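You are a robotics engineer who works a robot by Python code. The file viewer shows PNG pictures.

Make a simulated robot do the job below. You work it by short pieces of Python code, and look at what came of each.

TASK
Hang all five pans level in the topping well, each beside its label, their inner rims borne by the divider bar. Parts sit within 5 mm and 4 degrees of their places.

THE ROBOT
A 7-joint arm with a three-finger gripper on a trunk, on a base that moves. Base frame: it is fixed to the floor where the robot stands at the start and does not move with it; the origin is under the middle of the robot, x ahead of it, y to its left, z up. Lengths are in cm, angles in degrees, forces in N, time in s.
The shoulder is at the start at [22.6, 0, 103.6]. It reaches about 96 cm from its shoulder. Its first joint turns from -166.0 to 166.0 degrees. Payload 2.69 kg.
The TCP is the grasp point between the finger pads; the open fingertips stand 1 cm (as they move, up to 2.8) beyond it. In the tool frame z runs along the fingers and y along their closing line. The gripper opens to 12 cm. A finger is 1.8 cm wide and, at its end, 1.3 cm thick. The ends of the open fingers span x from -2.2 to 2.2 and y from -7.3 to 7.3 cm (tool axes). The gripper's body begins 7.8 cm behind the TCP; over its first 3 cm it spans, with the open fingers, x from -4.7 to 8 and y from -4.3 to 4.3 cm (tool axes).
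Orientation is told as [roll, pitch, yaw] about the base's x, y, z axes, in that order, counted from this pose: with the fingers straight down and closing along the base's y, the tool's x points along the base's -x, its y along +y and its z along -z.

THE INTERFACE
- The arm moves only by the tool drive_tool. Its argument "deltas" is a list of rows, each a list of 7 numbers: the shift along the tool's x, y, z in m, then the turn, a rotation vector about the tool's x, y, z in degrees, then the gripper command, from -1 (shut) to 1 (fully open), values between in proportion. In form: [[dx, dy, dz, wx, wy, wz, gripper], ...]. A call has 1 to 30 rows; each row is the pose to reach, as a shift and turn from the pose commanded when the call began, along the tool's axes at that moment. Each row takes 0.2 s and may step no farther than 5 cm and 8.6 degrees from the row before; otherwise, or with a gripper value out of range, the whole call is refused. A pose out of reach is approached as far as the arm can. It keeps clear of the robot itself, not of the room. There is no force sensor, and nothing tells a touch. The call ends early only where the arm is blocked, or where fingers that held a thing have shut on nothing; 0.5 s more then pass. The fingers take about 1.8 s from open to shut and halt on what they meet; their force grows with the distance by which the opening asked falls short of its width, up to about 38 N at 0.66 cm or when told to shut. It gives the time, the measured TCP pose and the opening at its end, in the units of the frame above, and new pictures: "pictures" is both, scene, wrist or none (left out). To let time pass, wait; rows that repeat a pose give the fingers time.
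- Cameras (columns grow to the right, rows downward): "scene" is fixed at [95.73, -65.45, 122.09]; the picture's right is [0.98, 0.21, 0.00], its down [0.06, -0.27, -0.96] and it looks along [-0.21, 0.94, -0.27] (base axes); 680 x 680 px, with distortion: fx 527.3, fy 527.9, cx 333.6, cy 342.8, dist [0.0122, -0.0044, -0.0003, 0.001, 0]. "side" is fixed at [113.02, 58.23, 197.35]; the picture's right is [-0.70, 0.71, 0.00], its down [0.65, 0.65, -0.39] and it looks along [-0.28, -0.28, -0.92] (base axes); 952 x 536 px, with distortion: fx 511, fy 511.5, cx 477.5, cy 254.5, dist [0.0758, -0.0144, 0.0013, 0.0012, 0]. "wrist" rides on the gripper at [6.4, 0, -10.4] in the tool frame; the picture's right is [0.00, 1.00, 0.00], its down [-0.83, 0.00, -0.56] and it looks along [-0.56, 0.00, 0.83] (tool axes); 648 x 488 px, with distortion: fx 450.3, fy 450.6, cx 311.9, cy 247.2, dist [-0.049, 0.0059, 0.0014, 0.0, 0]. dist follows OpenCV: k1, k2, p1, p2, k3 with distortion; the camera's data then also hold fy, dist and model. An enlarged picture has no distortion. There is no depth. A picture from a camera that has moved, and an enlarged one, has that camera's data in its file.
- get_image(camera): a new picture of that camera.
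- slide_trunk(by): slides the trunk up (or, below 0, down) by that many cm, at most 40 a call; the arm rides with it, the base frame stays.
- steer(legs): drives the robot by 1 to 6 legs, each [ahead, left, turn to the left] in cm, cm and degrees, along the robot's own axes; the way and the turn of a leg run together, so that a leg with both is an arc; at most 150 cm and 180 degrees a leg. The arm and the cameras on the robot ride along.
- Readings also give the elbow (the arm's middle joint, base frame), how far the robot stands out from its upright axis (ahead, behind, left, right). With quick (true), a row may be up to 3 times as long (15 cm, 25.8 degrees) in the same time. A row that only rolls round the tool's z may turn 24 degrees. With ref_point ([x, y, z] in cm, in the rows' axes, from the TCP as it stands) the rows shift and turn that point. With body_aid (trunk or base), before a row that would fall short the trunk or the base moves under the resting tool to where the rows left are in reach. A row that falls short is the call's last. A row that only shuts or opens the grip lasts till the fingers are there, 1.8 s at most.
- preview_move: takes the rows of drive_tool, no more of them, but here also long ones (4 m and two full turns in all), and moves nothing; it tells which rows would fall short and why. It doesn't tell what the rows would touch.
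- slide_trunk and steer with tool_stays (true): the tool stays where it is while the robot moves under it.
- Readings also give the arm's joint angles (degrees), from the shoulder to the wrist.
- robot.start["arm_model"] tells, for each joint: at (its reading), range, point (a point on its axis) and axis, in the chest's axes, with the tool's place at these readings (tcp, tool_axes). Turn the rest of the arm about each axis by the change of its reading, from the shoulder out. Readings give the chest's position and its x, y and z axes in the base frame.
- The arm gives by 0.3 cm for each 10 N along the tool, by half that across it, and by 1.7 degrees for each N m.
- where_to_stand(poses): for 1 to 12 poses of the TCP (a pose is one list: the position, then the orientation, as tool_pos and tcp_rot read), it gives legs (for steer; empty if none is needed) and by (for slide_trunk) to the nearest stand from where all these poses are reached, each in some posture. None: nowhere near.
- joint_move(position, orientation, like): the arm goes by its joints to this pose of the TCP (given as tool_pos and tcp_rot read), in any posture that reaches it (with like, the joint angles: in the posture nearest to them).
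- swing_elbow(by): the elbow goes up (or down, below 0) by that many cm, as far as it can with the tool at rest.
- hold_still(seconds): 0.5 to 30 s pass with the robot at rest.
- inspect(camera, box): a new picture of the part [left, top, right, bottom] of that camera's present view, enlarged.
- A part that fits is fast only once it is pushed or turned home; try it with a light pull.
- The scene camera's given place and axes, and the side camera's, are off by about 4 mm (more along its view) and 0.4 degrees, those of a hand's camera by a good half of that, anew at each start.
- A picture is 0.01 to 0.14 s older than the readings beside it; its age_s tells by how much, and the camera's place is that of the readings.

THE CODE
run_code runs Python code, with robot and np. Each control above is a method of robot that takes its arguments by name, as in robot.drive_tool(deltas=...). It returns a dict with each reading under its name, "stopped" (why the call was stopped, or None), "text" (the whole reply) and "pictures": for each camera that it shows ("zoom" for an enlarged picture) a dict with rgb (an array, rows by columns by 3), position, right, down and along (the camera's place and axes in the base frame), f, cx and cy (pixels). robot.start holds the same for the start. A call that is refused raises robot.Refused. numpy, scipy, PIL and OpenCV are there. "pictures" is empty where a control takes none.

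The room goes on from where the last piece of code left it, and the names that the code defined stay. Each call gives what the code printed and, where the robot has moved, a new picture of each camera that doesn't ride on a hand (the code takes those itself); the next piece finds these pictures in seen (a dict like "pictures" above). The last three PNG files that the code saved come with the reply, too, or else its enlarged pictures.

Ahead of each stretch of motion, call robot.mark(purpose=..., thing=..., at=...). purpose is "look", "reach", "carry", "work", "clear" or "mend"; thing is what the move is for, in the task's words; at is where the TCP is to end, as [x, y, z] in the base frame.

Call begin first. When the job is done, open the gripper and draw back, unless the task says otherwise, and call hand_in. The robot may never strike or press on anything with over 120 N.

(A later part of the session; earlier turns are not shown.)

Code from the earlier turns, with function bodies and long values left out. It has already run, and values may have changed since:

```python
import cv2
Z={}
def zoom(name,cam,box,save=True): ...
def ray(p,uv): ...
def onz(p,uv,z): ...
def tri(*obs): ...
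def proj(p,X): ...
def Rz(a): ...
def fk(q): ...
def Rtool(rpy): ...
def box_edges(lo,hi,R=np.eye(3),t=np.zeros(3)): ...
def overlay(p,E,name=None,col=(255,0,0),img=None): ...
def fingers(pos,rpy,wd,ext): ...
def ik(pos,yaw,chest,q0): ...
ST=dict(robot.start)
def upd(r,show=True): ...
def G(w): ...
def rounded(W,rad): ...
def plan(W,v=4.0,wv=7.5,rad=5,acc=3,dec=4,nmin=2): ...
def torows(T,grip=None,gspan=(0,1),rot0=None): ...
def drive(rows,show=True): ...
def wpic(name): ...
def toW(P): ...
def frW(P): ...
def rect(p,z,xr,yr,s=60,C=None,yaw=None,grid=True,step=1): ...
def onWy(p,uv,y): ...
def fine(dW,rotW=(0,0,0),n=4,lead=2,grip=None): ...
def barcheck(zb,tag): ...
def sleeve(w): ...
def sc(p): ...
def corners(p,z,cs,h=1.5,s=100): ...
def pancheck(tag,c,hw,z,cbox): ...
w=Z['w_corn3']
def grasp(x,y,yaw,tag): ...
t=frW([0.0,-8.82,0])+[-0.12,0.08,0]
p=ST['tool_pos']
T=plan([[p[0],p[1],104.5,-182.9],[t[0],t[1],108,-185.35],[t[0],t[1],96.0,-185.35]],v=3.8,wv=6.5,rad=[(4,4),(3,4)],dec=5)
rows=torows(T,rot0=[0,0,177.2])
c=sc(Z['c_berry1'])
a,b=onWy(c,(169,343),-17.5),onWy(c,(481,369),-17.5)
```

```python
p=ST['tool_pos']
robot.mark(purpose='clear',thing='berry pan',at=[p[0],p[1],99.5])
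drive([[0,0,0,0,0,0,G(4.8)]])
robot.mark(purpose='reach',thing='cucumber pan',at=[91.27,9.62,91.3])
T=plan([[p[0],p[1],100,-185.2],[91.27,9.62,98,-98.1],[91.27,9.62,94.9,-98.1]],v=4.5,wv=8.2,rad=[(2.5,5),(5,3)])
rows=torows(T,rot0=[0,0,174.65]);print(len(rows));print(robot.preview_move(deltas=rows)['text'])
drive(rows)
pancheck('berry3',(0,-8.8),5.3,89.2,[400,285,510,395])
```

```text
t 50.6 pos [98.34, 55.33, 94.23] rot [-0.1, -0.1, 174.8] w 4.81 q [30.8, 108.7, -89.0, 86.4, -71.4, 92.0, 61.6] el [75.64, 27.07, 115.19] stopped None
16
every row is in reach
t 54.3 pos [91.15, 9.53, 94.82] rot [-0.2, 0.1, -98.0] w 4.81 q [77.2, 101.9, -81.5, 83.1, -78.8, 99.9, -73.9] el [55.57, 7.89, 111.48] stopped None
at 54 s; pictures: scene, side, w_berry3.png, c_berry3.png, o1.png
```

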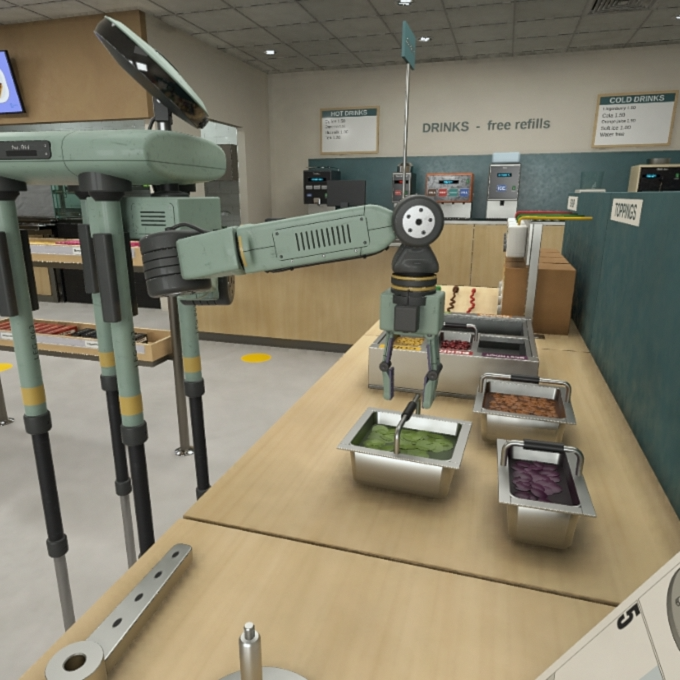

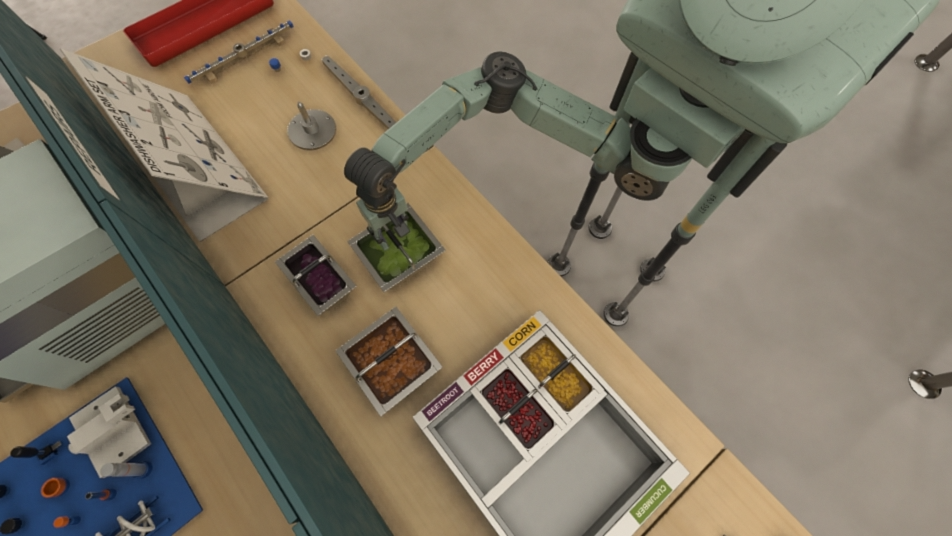

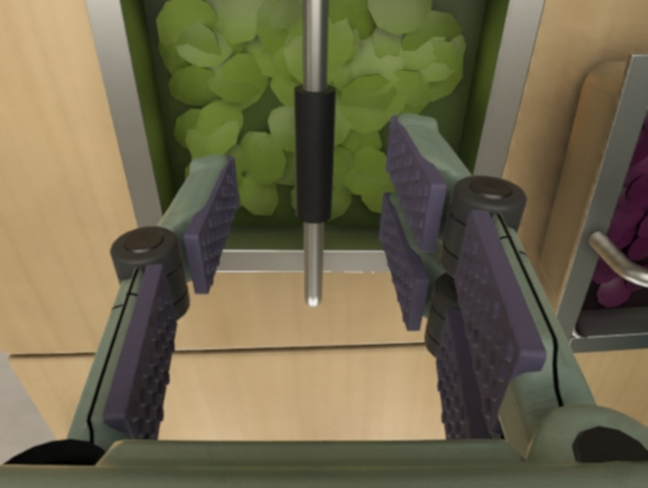

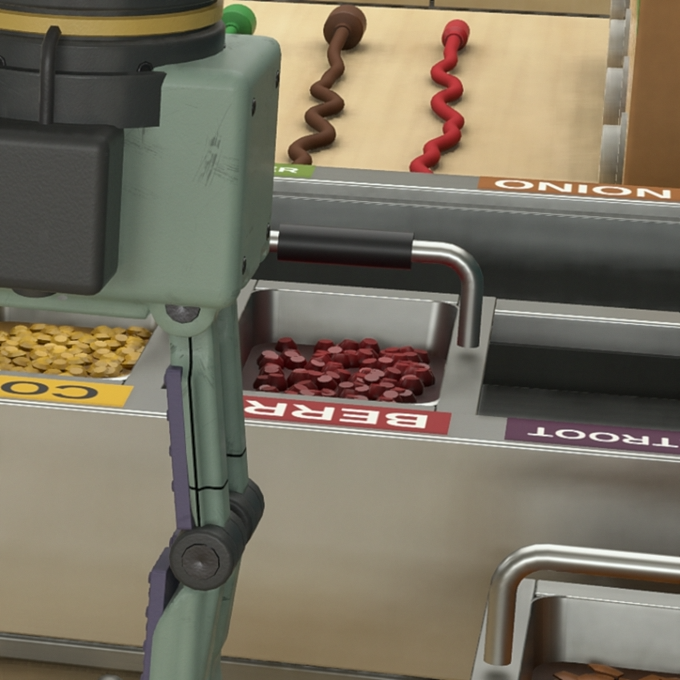

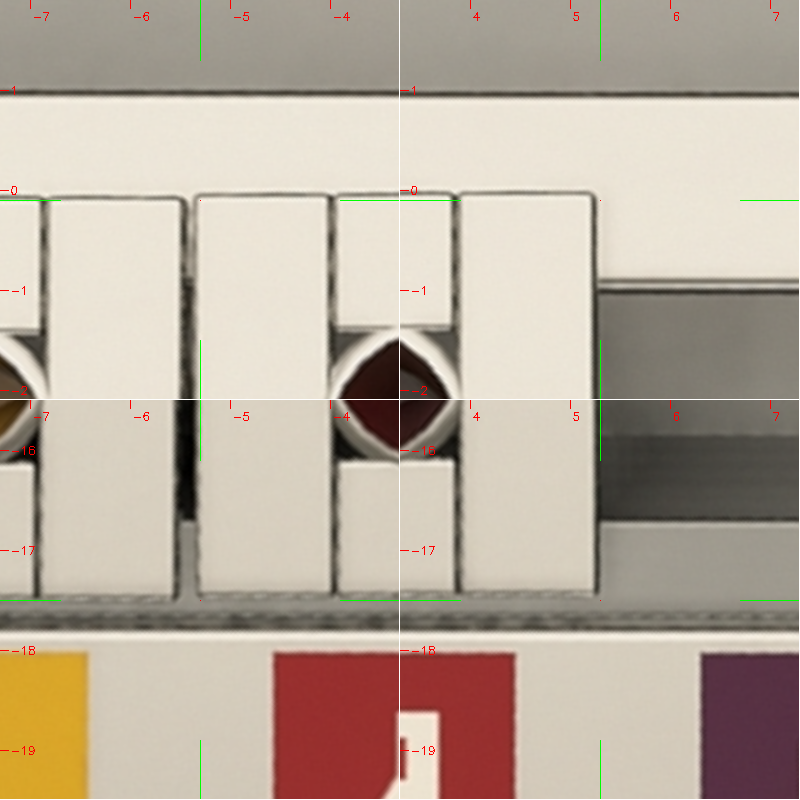

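```python
def sleeve(w):
    g=w['rgb'].astype(float);m=((g.max(2)<75)&(g.max(2)-g.min(2)<14))[100:300,262:362].astype(np.uint8)
    m=cv2.morphologyEx(m,cv2.MORPH_OPEN,np.ones((5,5),np.uint8))
    n,l,st,c=cv2.connectedComponentsWithStats(m)
    if n<2:return None
    i=1+st[1:,4].argmax();return c[i]+[262,100],st[i]
print(sleeve(Z['w8']),sleeve(Z['w_berry_o']))
grasp(91.32,9.52,-98.2,'cuc')
zoom('s_u1','side',[320,190,480,300]);
```

```text
(array([318.66, 202.93]), array([  35,   14,   45,  172, 6437], dtype=int32)) (array([310.03, 196.45]), array([  24,   17,   48,  161, 6746], dtype=int32))
t 55.5 pos [91.43, 9.33, 91.12] rot [-0.2, 0.1, -98.3] w 4.81 q [77.5, 99.4, -83.8, 84.7, -81.0, 97.1, -73.3] el [55.68, 7.72, 110.04] stopped None
(array([307.64, 196.84]), array([  21,    0,   50,  181, 7217], dtype=int32))
t 56.6 pos [91.44, 9.33, 91.17] rot [-0.2, 0.1, -98.3] w 1.31 q [77.4, 99.4, -83.7, 84.6, -81.0, 97.2, -73.4] el [55.68, 7.72, 110.04] stopped None
at 57 s; pictures: scene, side, w_cuc_o.png, w_cuc_g.png, s_u1.png
```

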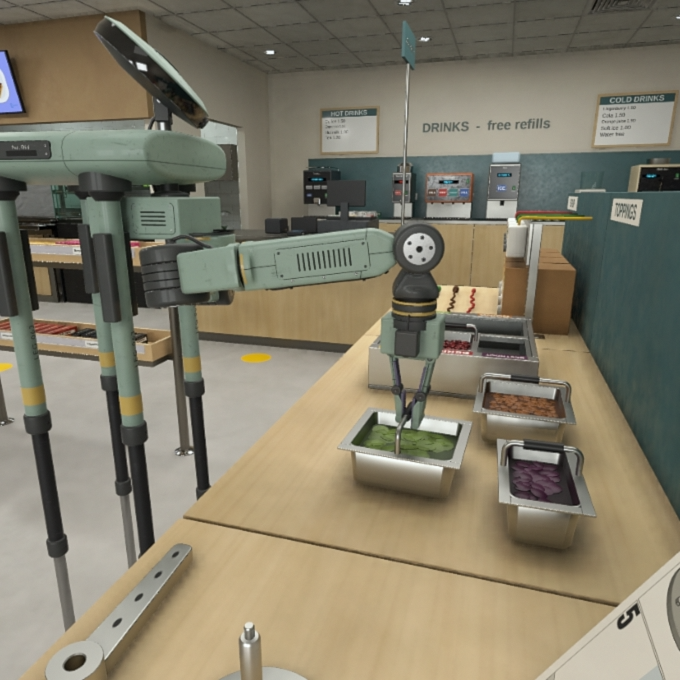

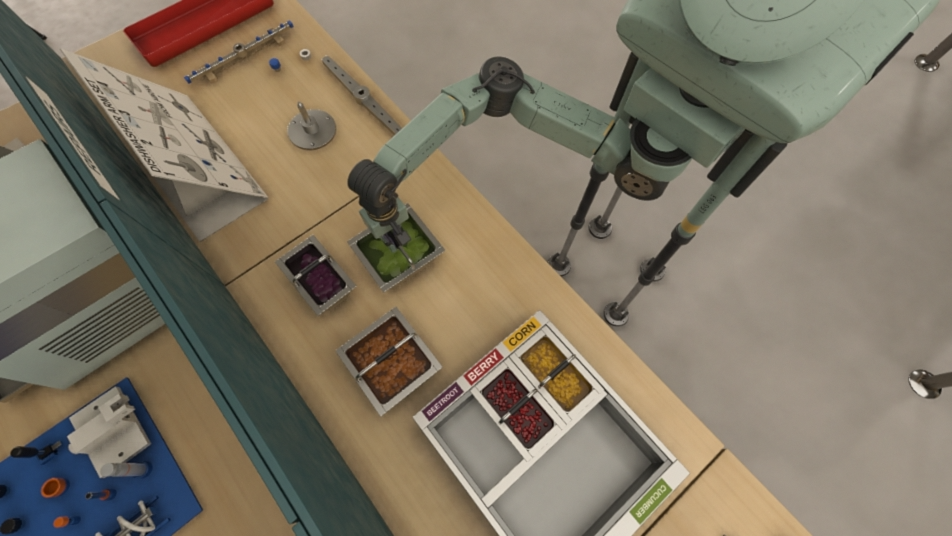

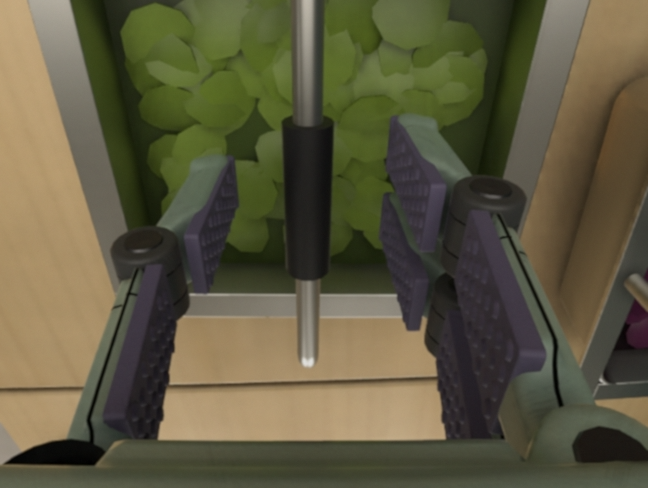

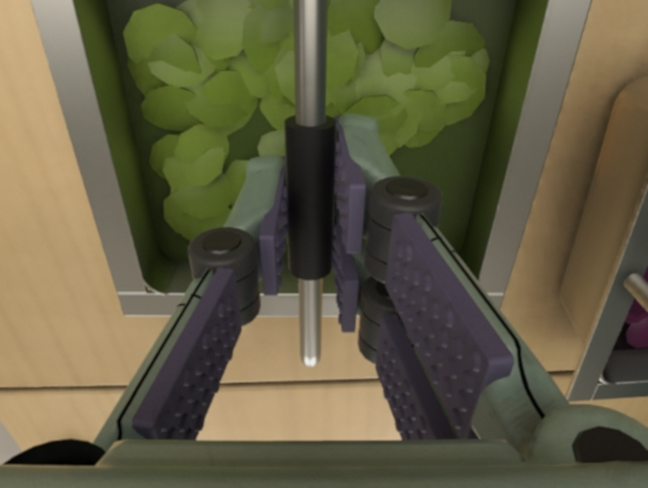

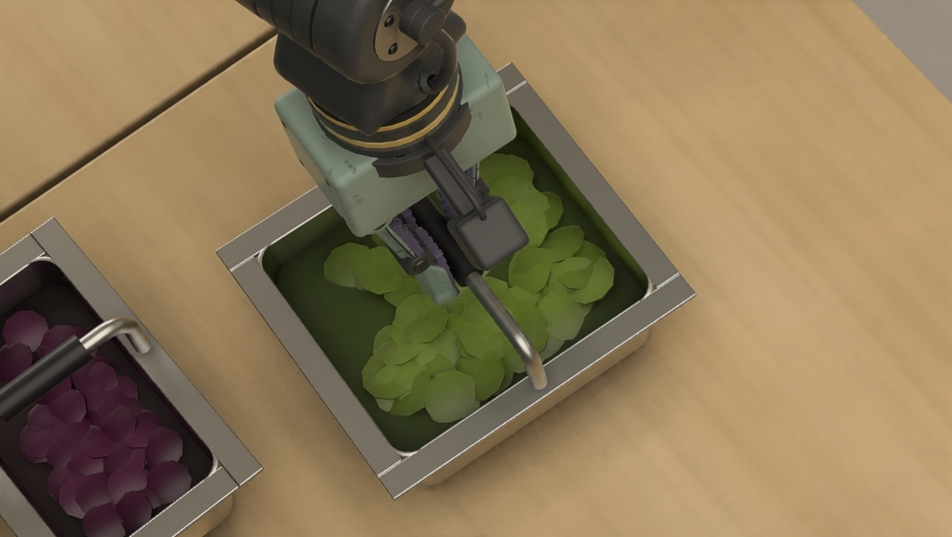

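```python
t=frW([-8.07,8.83,0])+[-0.17,0.1,0];print(t)
robot.mark(purpose='carry',thing='cucumber pan',at=[float(t[0]),float(t[1]),94.0])
p=ST['tool_pos']
T=plan([[p[0],p[1],106,-98.3],[t[0],t[1],108,-185.35],[t[0],t[1],96.3,-185.35]],v=3.8,wv=6.5,rad=[(6,6),(3,4)],dec=5)
rows=torows(T,rot0=[0,0,-98.35]);print(len(rows));pv=robot.preview_move(deltas=rows)['text'];print(pv)
if pv.startswith('every'):
    drive(rows)
    pancheck('cuc1',(-8.07,8.83),8.0,ST['tool_pos'][2]-4.8,[375,270,485,380])
```

```text
[91.87 73.48  0.  ]
27
every row is in reach
t 62.8 pos [91.73, 73.64, 96.61] rot [-0.1, -0.2, 174.7] w 1.31 q [8.2, 111.4, -90.2, 80.2, -68.7, 93.3, 78.1] el [77.93, 40.25, 116.7] stopped None
at 63 s; pictures: scene, side, w_cuc1.png, c_cuc1.png, o1.png
```

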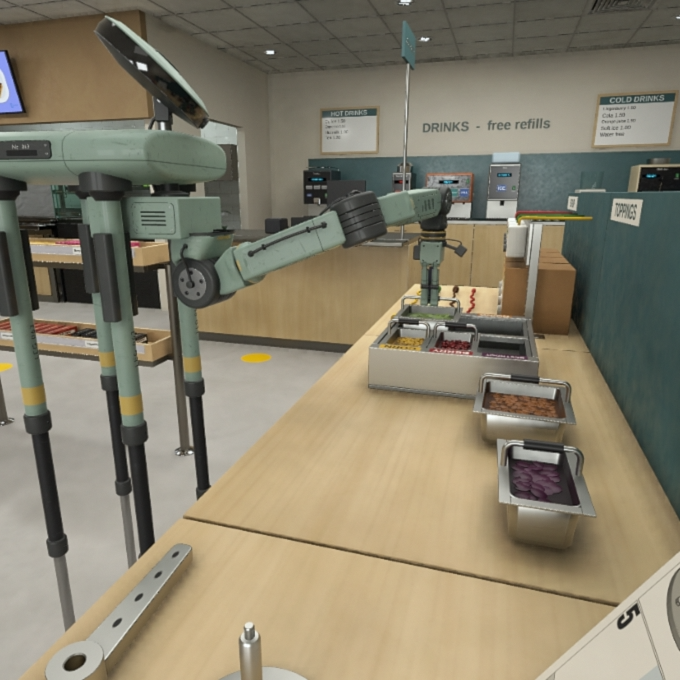

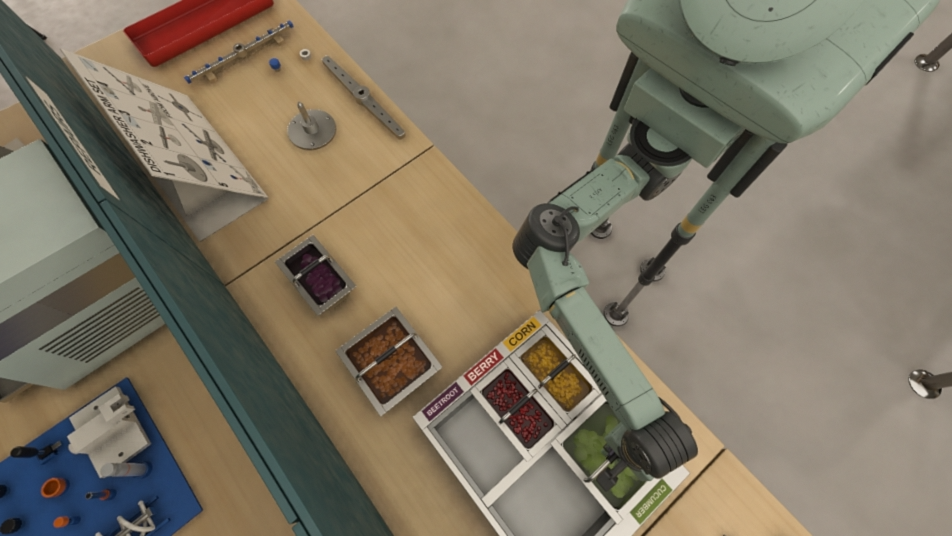

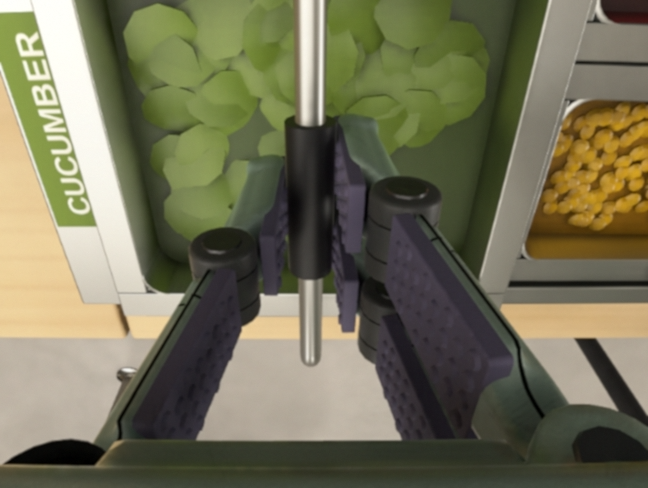

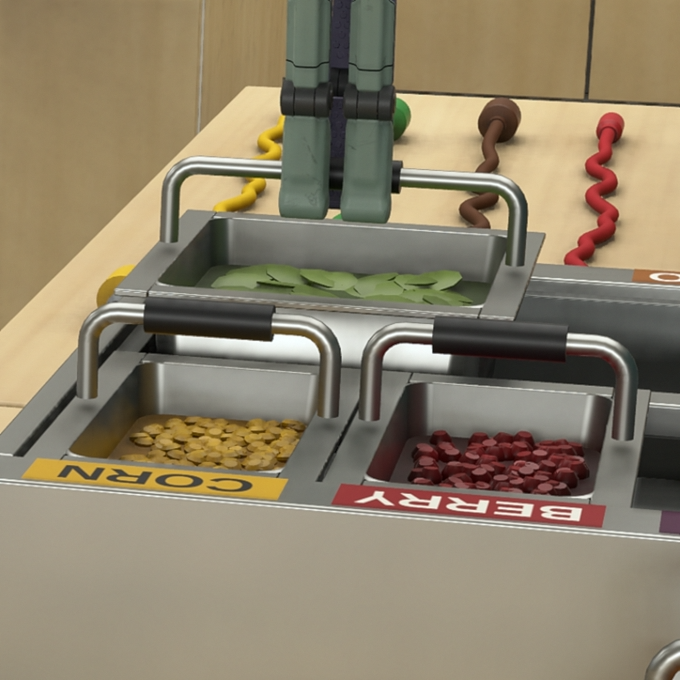

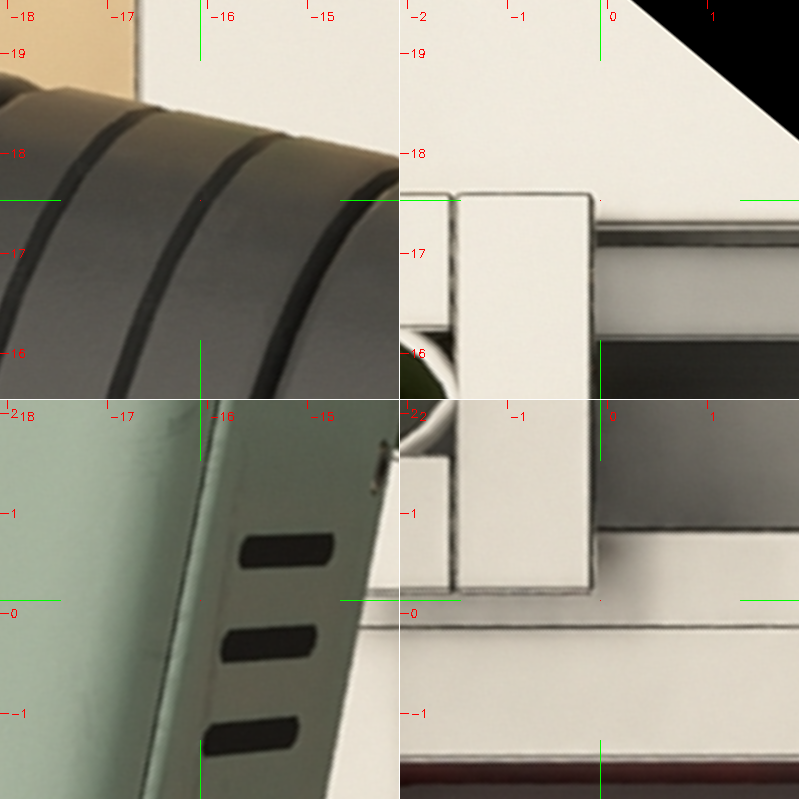

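```python
c=sc(Z['c_cuc1'])
for uv,y in[((115,290),.19),((514,318),.19),((545,233),17.59),((187,210),17.59)]:print(onWy(c,uv,y))
print('berry seated',onWy(c,(651,391),-0.01))
P=np.array([onz(Z['s_u1'],uv,86.4) for uv in[(511,62),(216,252),(395,498),(696,294)]])
print([np.linalg.norm(P[i]-P[i-1]).round(2) for i in range(4)])
```

```text
[-16.2    0.19  91.73]
[-0.17  0.19 91.72]
[-0.3  17.59 91.62]
[-16.37  17.59  91.66]
berry seated [ 5.28 -0.01 89.22]
[np.float64(16.02), np.float64(17.4), np.float64(15.92), np.float64(17.33)]
at 63 s; pictures: none, as the robot has not moved
```

```python
fine((0.09,-0.12,-2.62),(0,0,0),n=6)
pancheck('cuc2',(-8.07,8.83),8.0,89.2,[375,270,485,380])
```

```text
t 64.2 pos [91.9, 73.53, 94.02] rot [-0.2, 0.0, 174.6] w 1.31 q [8.8, 109.8, -91.6, 82.3, -70.2, 90.9, 78.9] el [78.36, 39.86, 115.82] stopped None
at 64 s; pictures: scene, side, w_cuc2.png, c_cuc2.png, o1.png
```

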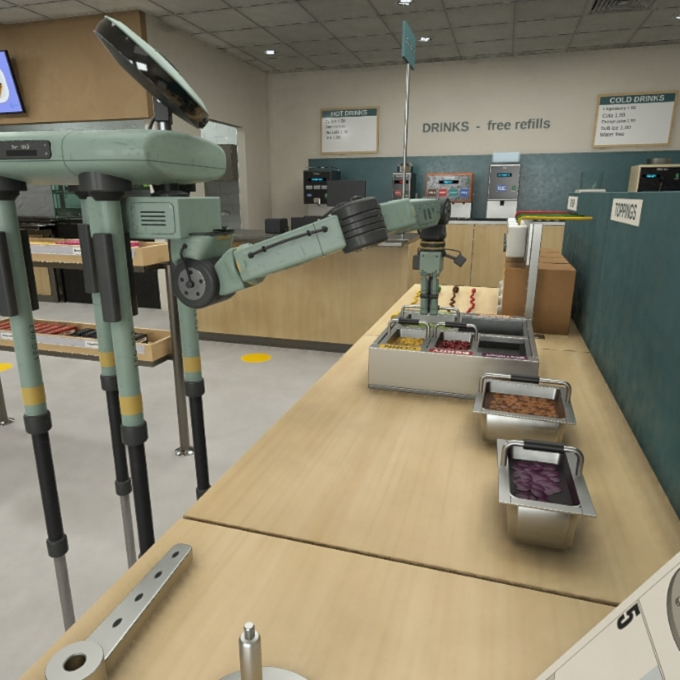

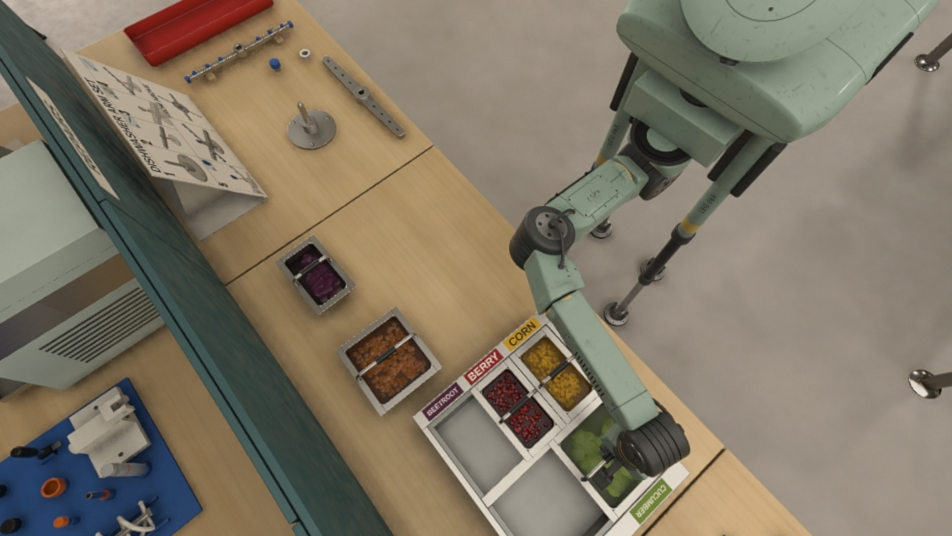

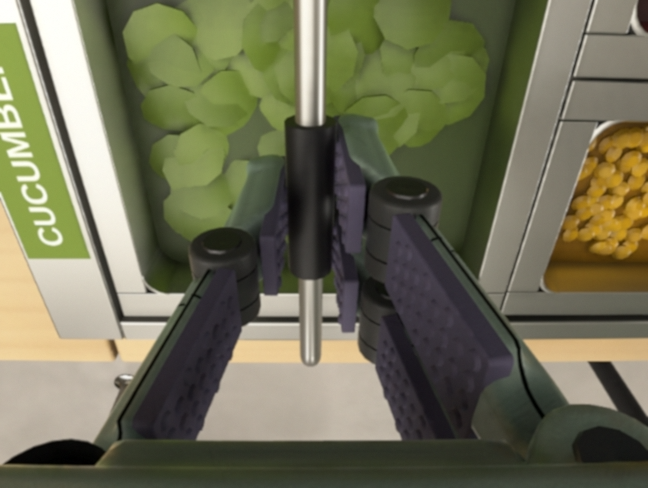

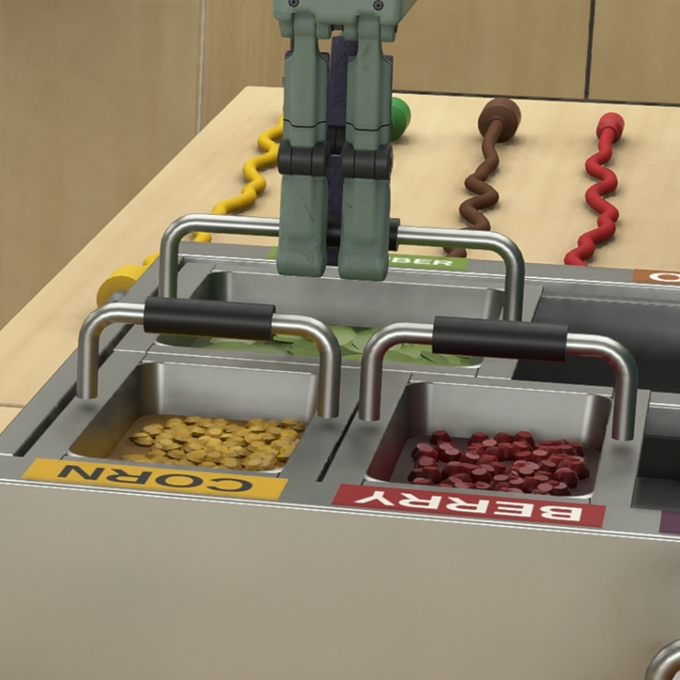

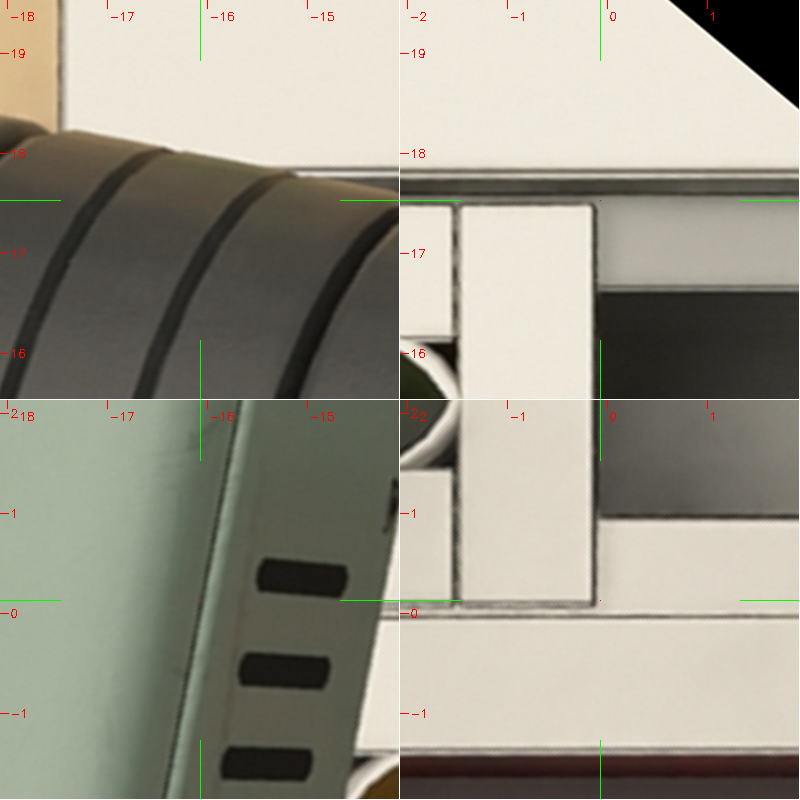

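```python
p=ST['tool_pos']
robot.mark(purpose='clear',thing='cucumber pan',at=[p[0],p[1],99.5])
drive([[0,0,0,0,0,0,G(4.8)]])
robot.mark(purpose='reach',thing='onion pan',at=[110.25,28.5,91.3])
T=plan([[p[0],p[1],100.5,-185.4],[95.2,48,99.5,-186.3],[97.25,31.5,96.5,-186.9]],v=4.5,wv=8.2,rad=[(2.5,5),(5,5)])
rows=torows(T,rot0=[0,0,174.65]);print(len(rows));print(robot.preview_move(deltas=rows)['text'])
drive(rows)
r=upd(robot.steer(legs=[[13,-3,0]]));print(r['text'])
pancheck('cuc3',(-8.07,8.83),8.0,89.2,[375,270,485,380])
```

```text
t 65.1 pos [91.74, 73.41, 93.79] rot [-0.2, 0.1, 174.6] w 4.82 q [8.9, 109.7, -91.7, 82.4, -70.3, 90.8, 78.9] el [78.52, 39.59, 115.71] stopped None
14
every row is in reach
t 68.5 pos [97.31, 31.42, 96.42] rot [-0.2, 0.1, 173.3] w 4.82 q [57.7, 107.0, -82.8, 89.1, -72.9, 97.0, 40.5] el [65.83, 14.56, 114.47] stopped None
t 70.0 pos [110.23, 28.7, 96.45] rot [-0.1, 0.1, 173.4] w 4.82 q [57.7, 107.0, -82.8, 89.2, -72.9, 97.0, 40.5] el [78.73, 11.32, 114.6] stopped None
clock: 70.0
tool_pos: [110.23, 28.7, 96.45]
tcp_rot: [-0.1, 0.1, 173.4]
width: 4.82
joint angles: [57.7, 107.0, -82.8, 89.2, -72.9, 97.0, 40.5]
elbow: [78.73, 11.32, 114.6]
trunk travel left (down, up): [-61.3, 0.0]
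robot x, y, heading: [34.79, 38.19, 0.4]
stands out: [84.2, 30.6, 30.6, 34.3]
chest position: [47.34, 38.45, 103.71]
chest axes: [[1.0, 0.005, -0.0004], [-0.005, 1.0, 0.0], [0.0004, 0.0, 1.0]]
at 70 s; pictures: scene, side, w_cuc3.png, c_cuc3.png, o1.png
```

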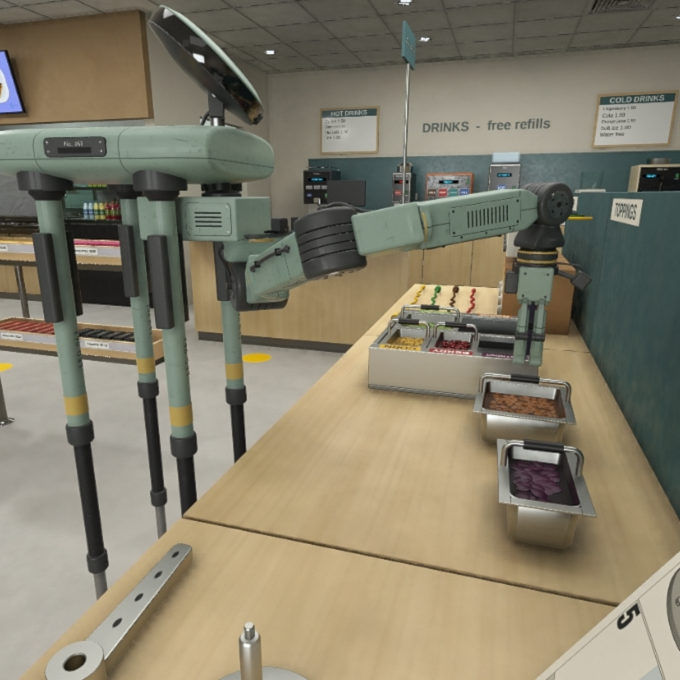

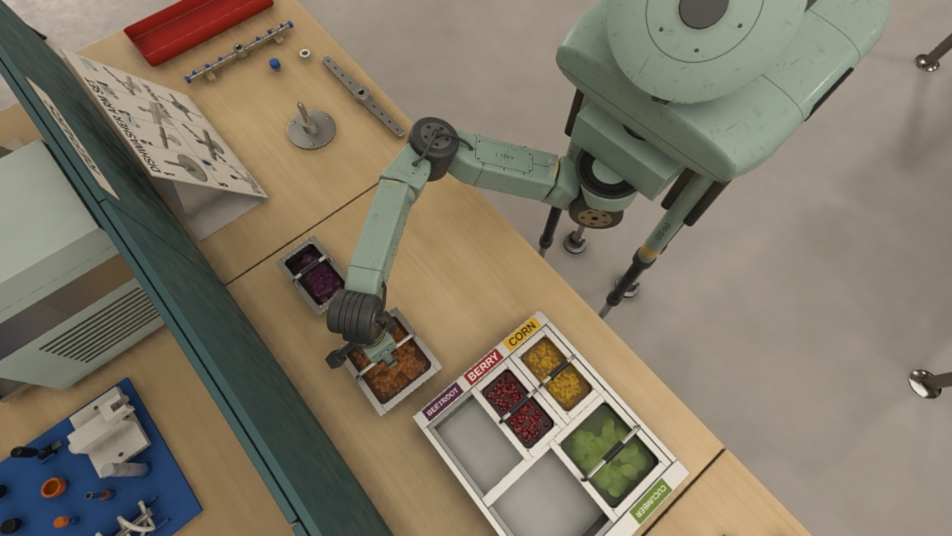

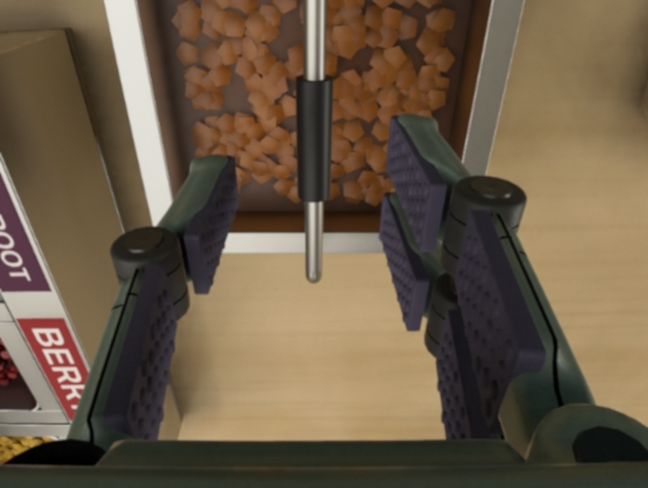

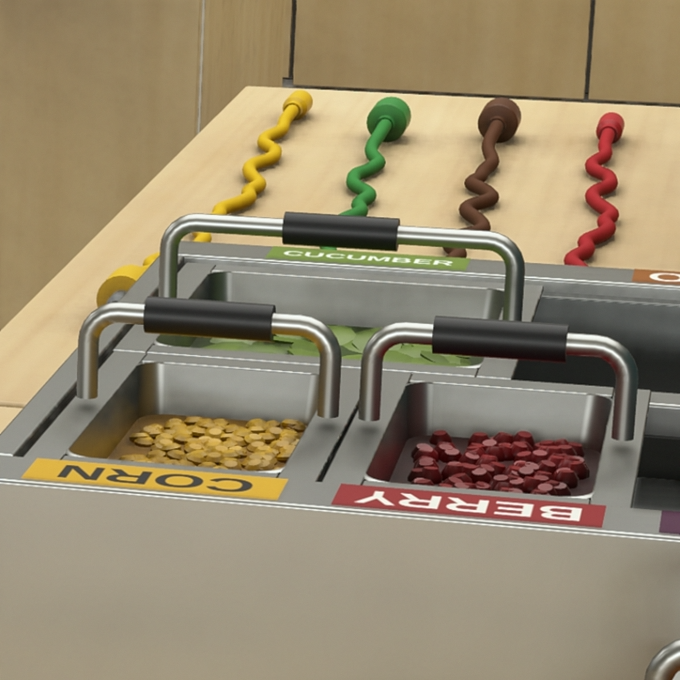

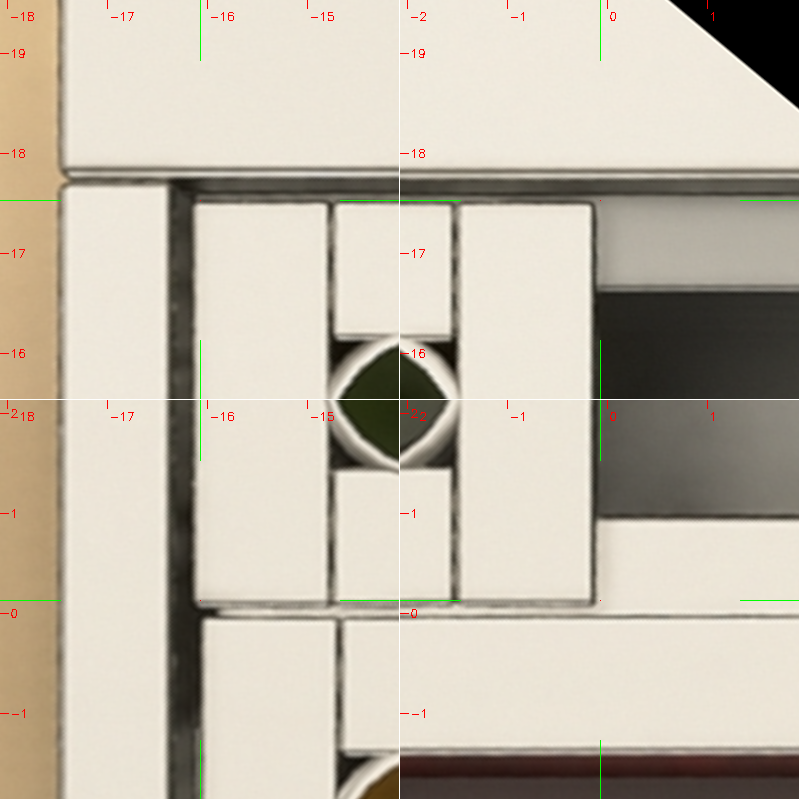

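```python
def wt(w):
    q=dict(w);q['position']=np.array([6.4,0,-10.4]);q['right']=np.array([0,1.,0]);q['down']=np.array([-.8314,0,-.5557]);q['along']=np.array([-.5557,0,.8314]);return q
def hoff(w,uvs):
    z=w['tool'][0][2]-90.3;a,b=[onz(wt(w),uv,z) for uv in uvs];return (a+b)/2,np.degrees(np.arctan2((a-b)[1],(a-b)[0]))
print('corn',hoff(Z['w7'],[(313.5,90),(313,215)]),'gripped',hoff(Z['w9'],[(310,128),(310,279)]))
o,a=hoff(Z['w_cuc3'],[(314.7,79),(314,196)]);print(o,a)
p=np.array(ST['tool_pos'])+Rtool([0,0,173.3])@np.array([o[0]-.1,o[1]+.05,0]);print(p)
grasp(p[0],p[1],-186.8,'onion')
zoom('s_o1','side',[310,300,470,420]);
```

```text
corn (array([0.2 , 0.05, 4.61]), np.float64(0.12436315449945523)) gripped (array([ 0.1 , -0.05,  0.88]), np.float64(0.13198413315626728))
[0.2  0.09 6.15] 0.16346295991263987
[110.32  28.55  96.45]
t 72.1 pos [110.47, 28.61, 91.25] rot [-0.1, 0.1, 173.4] w 4.82 q [58.2, 103.4, -86.5, 92.1, -76.4, 92.8, 41.6] el [78.95, 10.55, 112.34] stopped None
(array([313.52, 204.08]), array([  29,   28,   47,  156, 6268], dtype=int32))
t 73.3 pos [110.47, 28.59, 91.23] rot [-0.1, 0.1, 173.3] w 1.37 q [58.2, 103.4, -86.5, 92.1, -76.4, 92.8, 41.6] el [78.95, 10.55, 112.34] stopped None
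at 73 s; pictures: scene, side, w_onion_o.png, w_onion_g.png, s_o1.png
```

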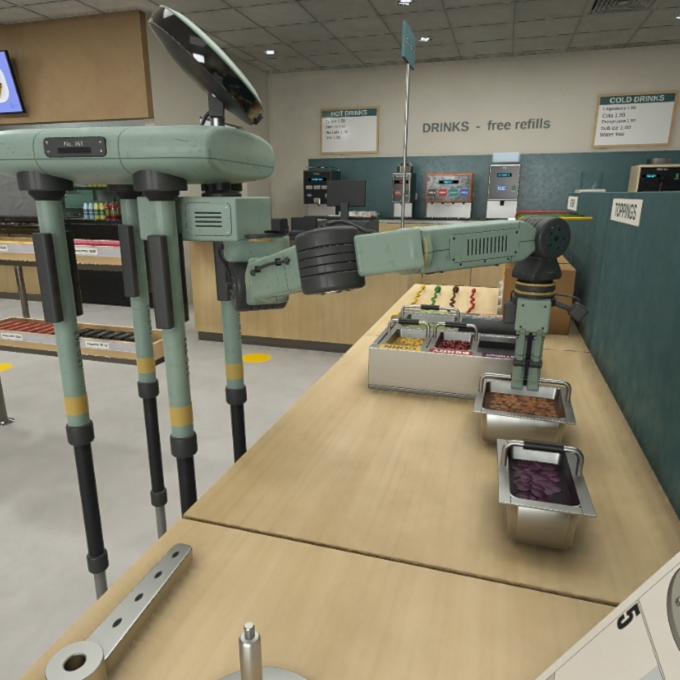

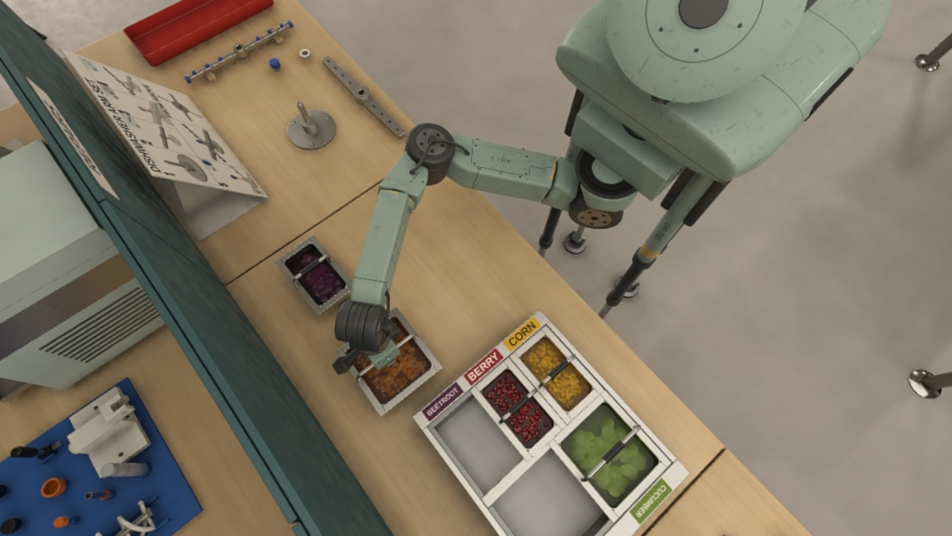

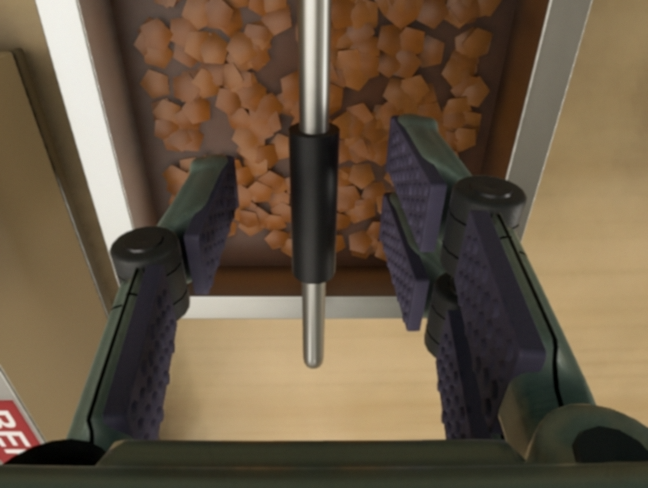

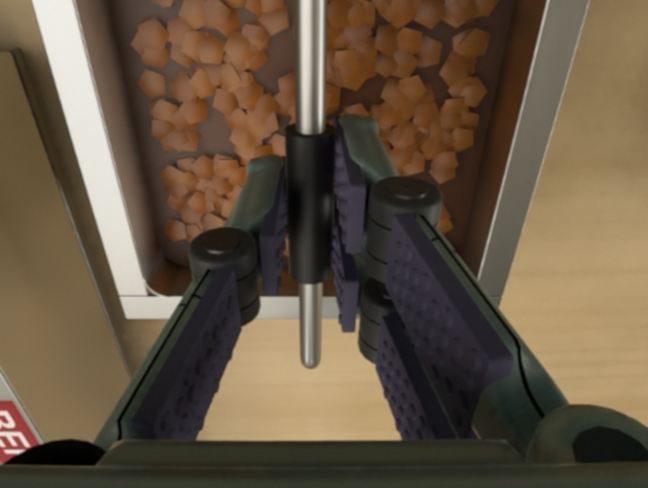

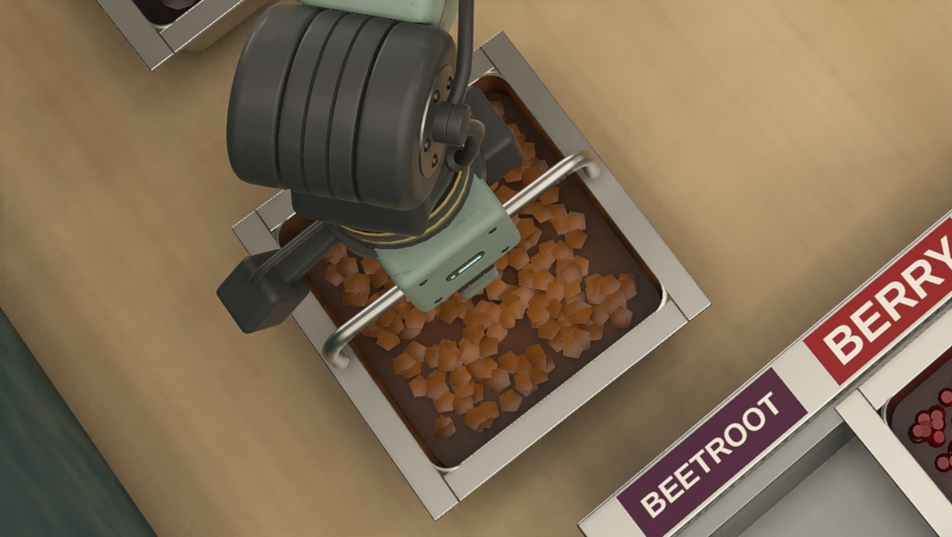

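```python
c=sc(Z['c_h2'])
print('plate',onz(c,(630,428),80),onz(c,(622,385),80))
print('boxes',onz(sc(Z['c_well']),(660,318),80))
zoom('c_post','scene',[480,195,630,345])
t=frW([8.08,8.83,0])+[0.15,0.08,0];print(t)
p=ST['tool_pos']
T=plan([[p[0],p[1],107,-186.7],[t[0],t[1],107.5,-185.35],[t[0],t[1],96.3,-185.35]],v=3.6,wv=6.5,rad=[(5,5),(2,3)],dec=5)
rows=torows(T,rot0=[0,0,173.2]);print(len(rows));pv=robot.preview_move(deltas=rows)['text'];print(pv)
print(np.array([np.r_[toW(x[:3]),x[3]] for x in T]))
```

```text
plate [125.32  96.69  80.  ] [125.9  102.07  80.  ]
boxes [126.15 103.02  80.  ]
[108.27  71.94   0.  ]
23
every row is in reach
[[  14.47  -34.03   92.05 -186.7 ]
 [  14.47  -34.03   94.03 -186.7 ]
 [  14.47  -34.03   97.18 -186.7 ]
 [  14.47  -34.03  100.69 -186.7 ]
 [  14.43  -33.73  104.16 -186.69]
 [  14.1   -31.46  106.64 -186.62]
 [  13.6   -28.04  107.07 -186.51]
 [  13.1   -24.58  107.11 -186.4 ]
 [  12.59  -21.11  107.15 -186.29]
 [  12.09  -17.64  107.19 -186.18]
 [  11.58  -14.18  107.23 -186.08]
 [  11.08  -10.71  107.27 -185.97]
 [  10.58   -7.25  107.31 -185.86]
 [  10.07   -3.78  107.35 -185.75]
 [   9.57   -0.32  107.39 -185.64]
 [   9.06    3.15  107.43 -185.53]
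 [   8.56    6.62  107.47 -185.42]
 [   8.23    8.87  105.4  -185.35]
 [   8.22    8.92  102.18 -185.35]
 [   8.22    8.92   99.66 -185.35]
 [   8.22    8.92   97.84 -185.35]
 [   8.22    8.92   96.72 -185.35]
 [   8.22    8.92   96.3  -185.35]]
at 73 s; pictures: scene, side, c_post.png
```

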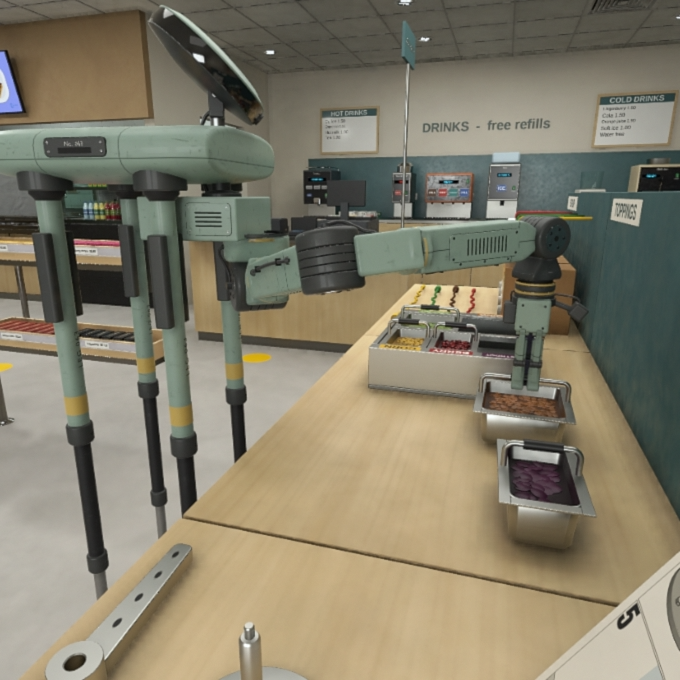

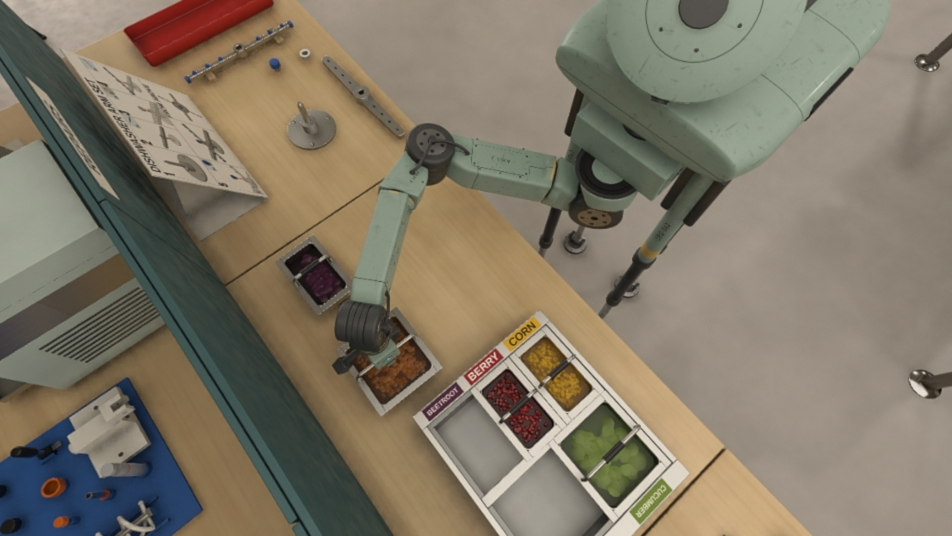

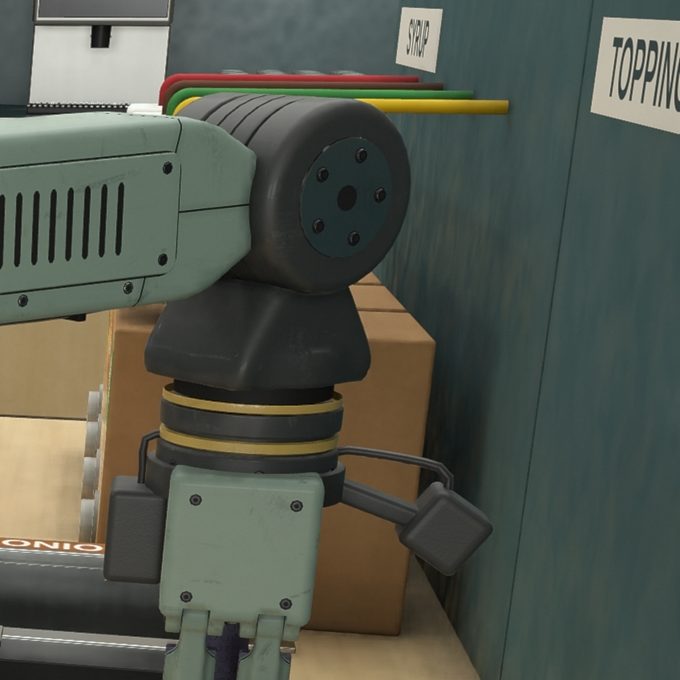

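```python
robot.mark(purpose='carry',thing='onion pan',at=[float(t[0]),float(t[1]),94.0])
drive(rows)
pancheck('on1',(8.08,8.83),8.0,ST['tool_pos'][2]-4.85,[440,275,550,385])
```

```text
t 78.6 pos [108.18, 72.05, 96.49] rot [-0.3, 0.0, 174.8] w 1.37 q [3.8, 111.3, -93.8, 70.6, -68.5, 93.2, 72.4] el [91.18, 39.81, 116.33] stopped None
at 79 s; pictures: scene, side, w_on1.png, c_on1.png, o1.png
```

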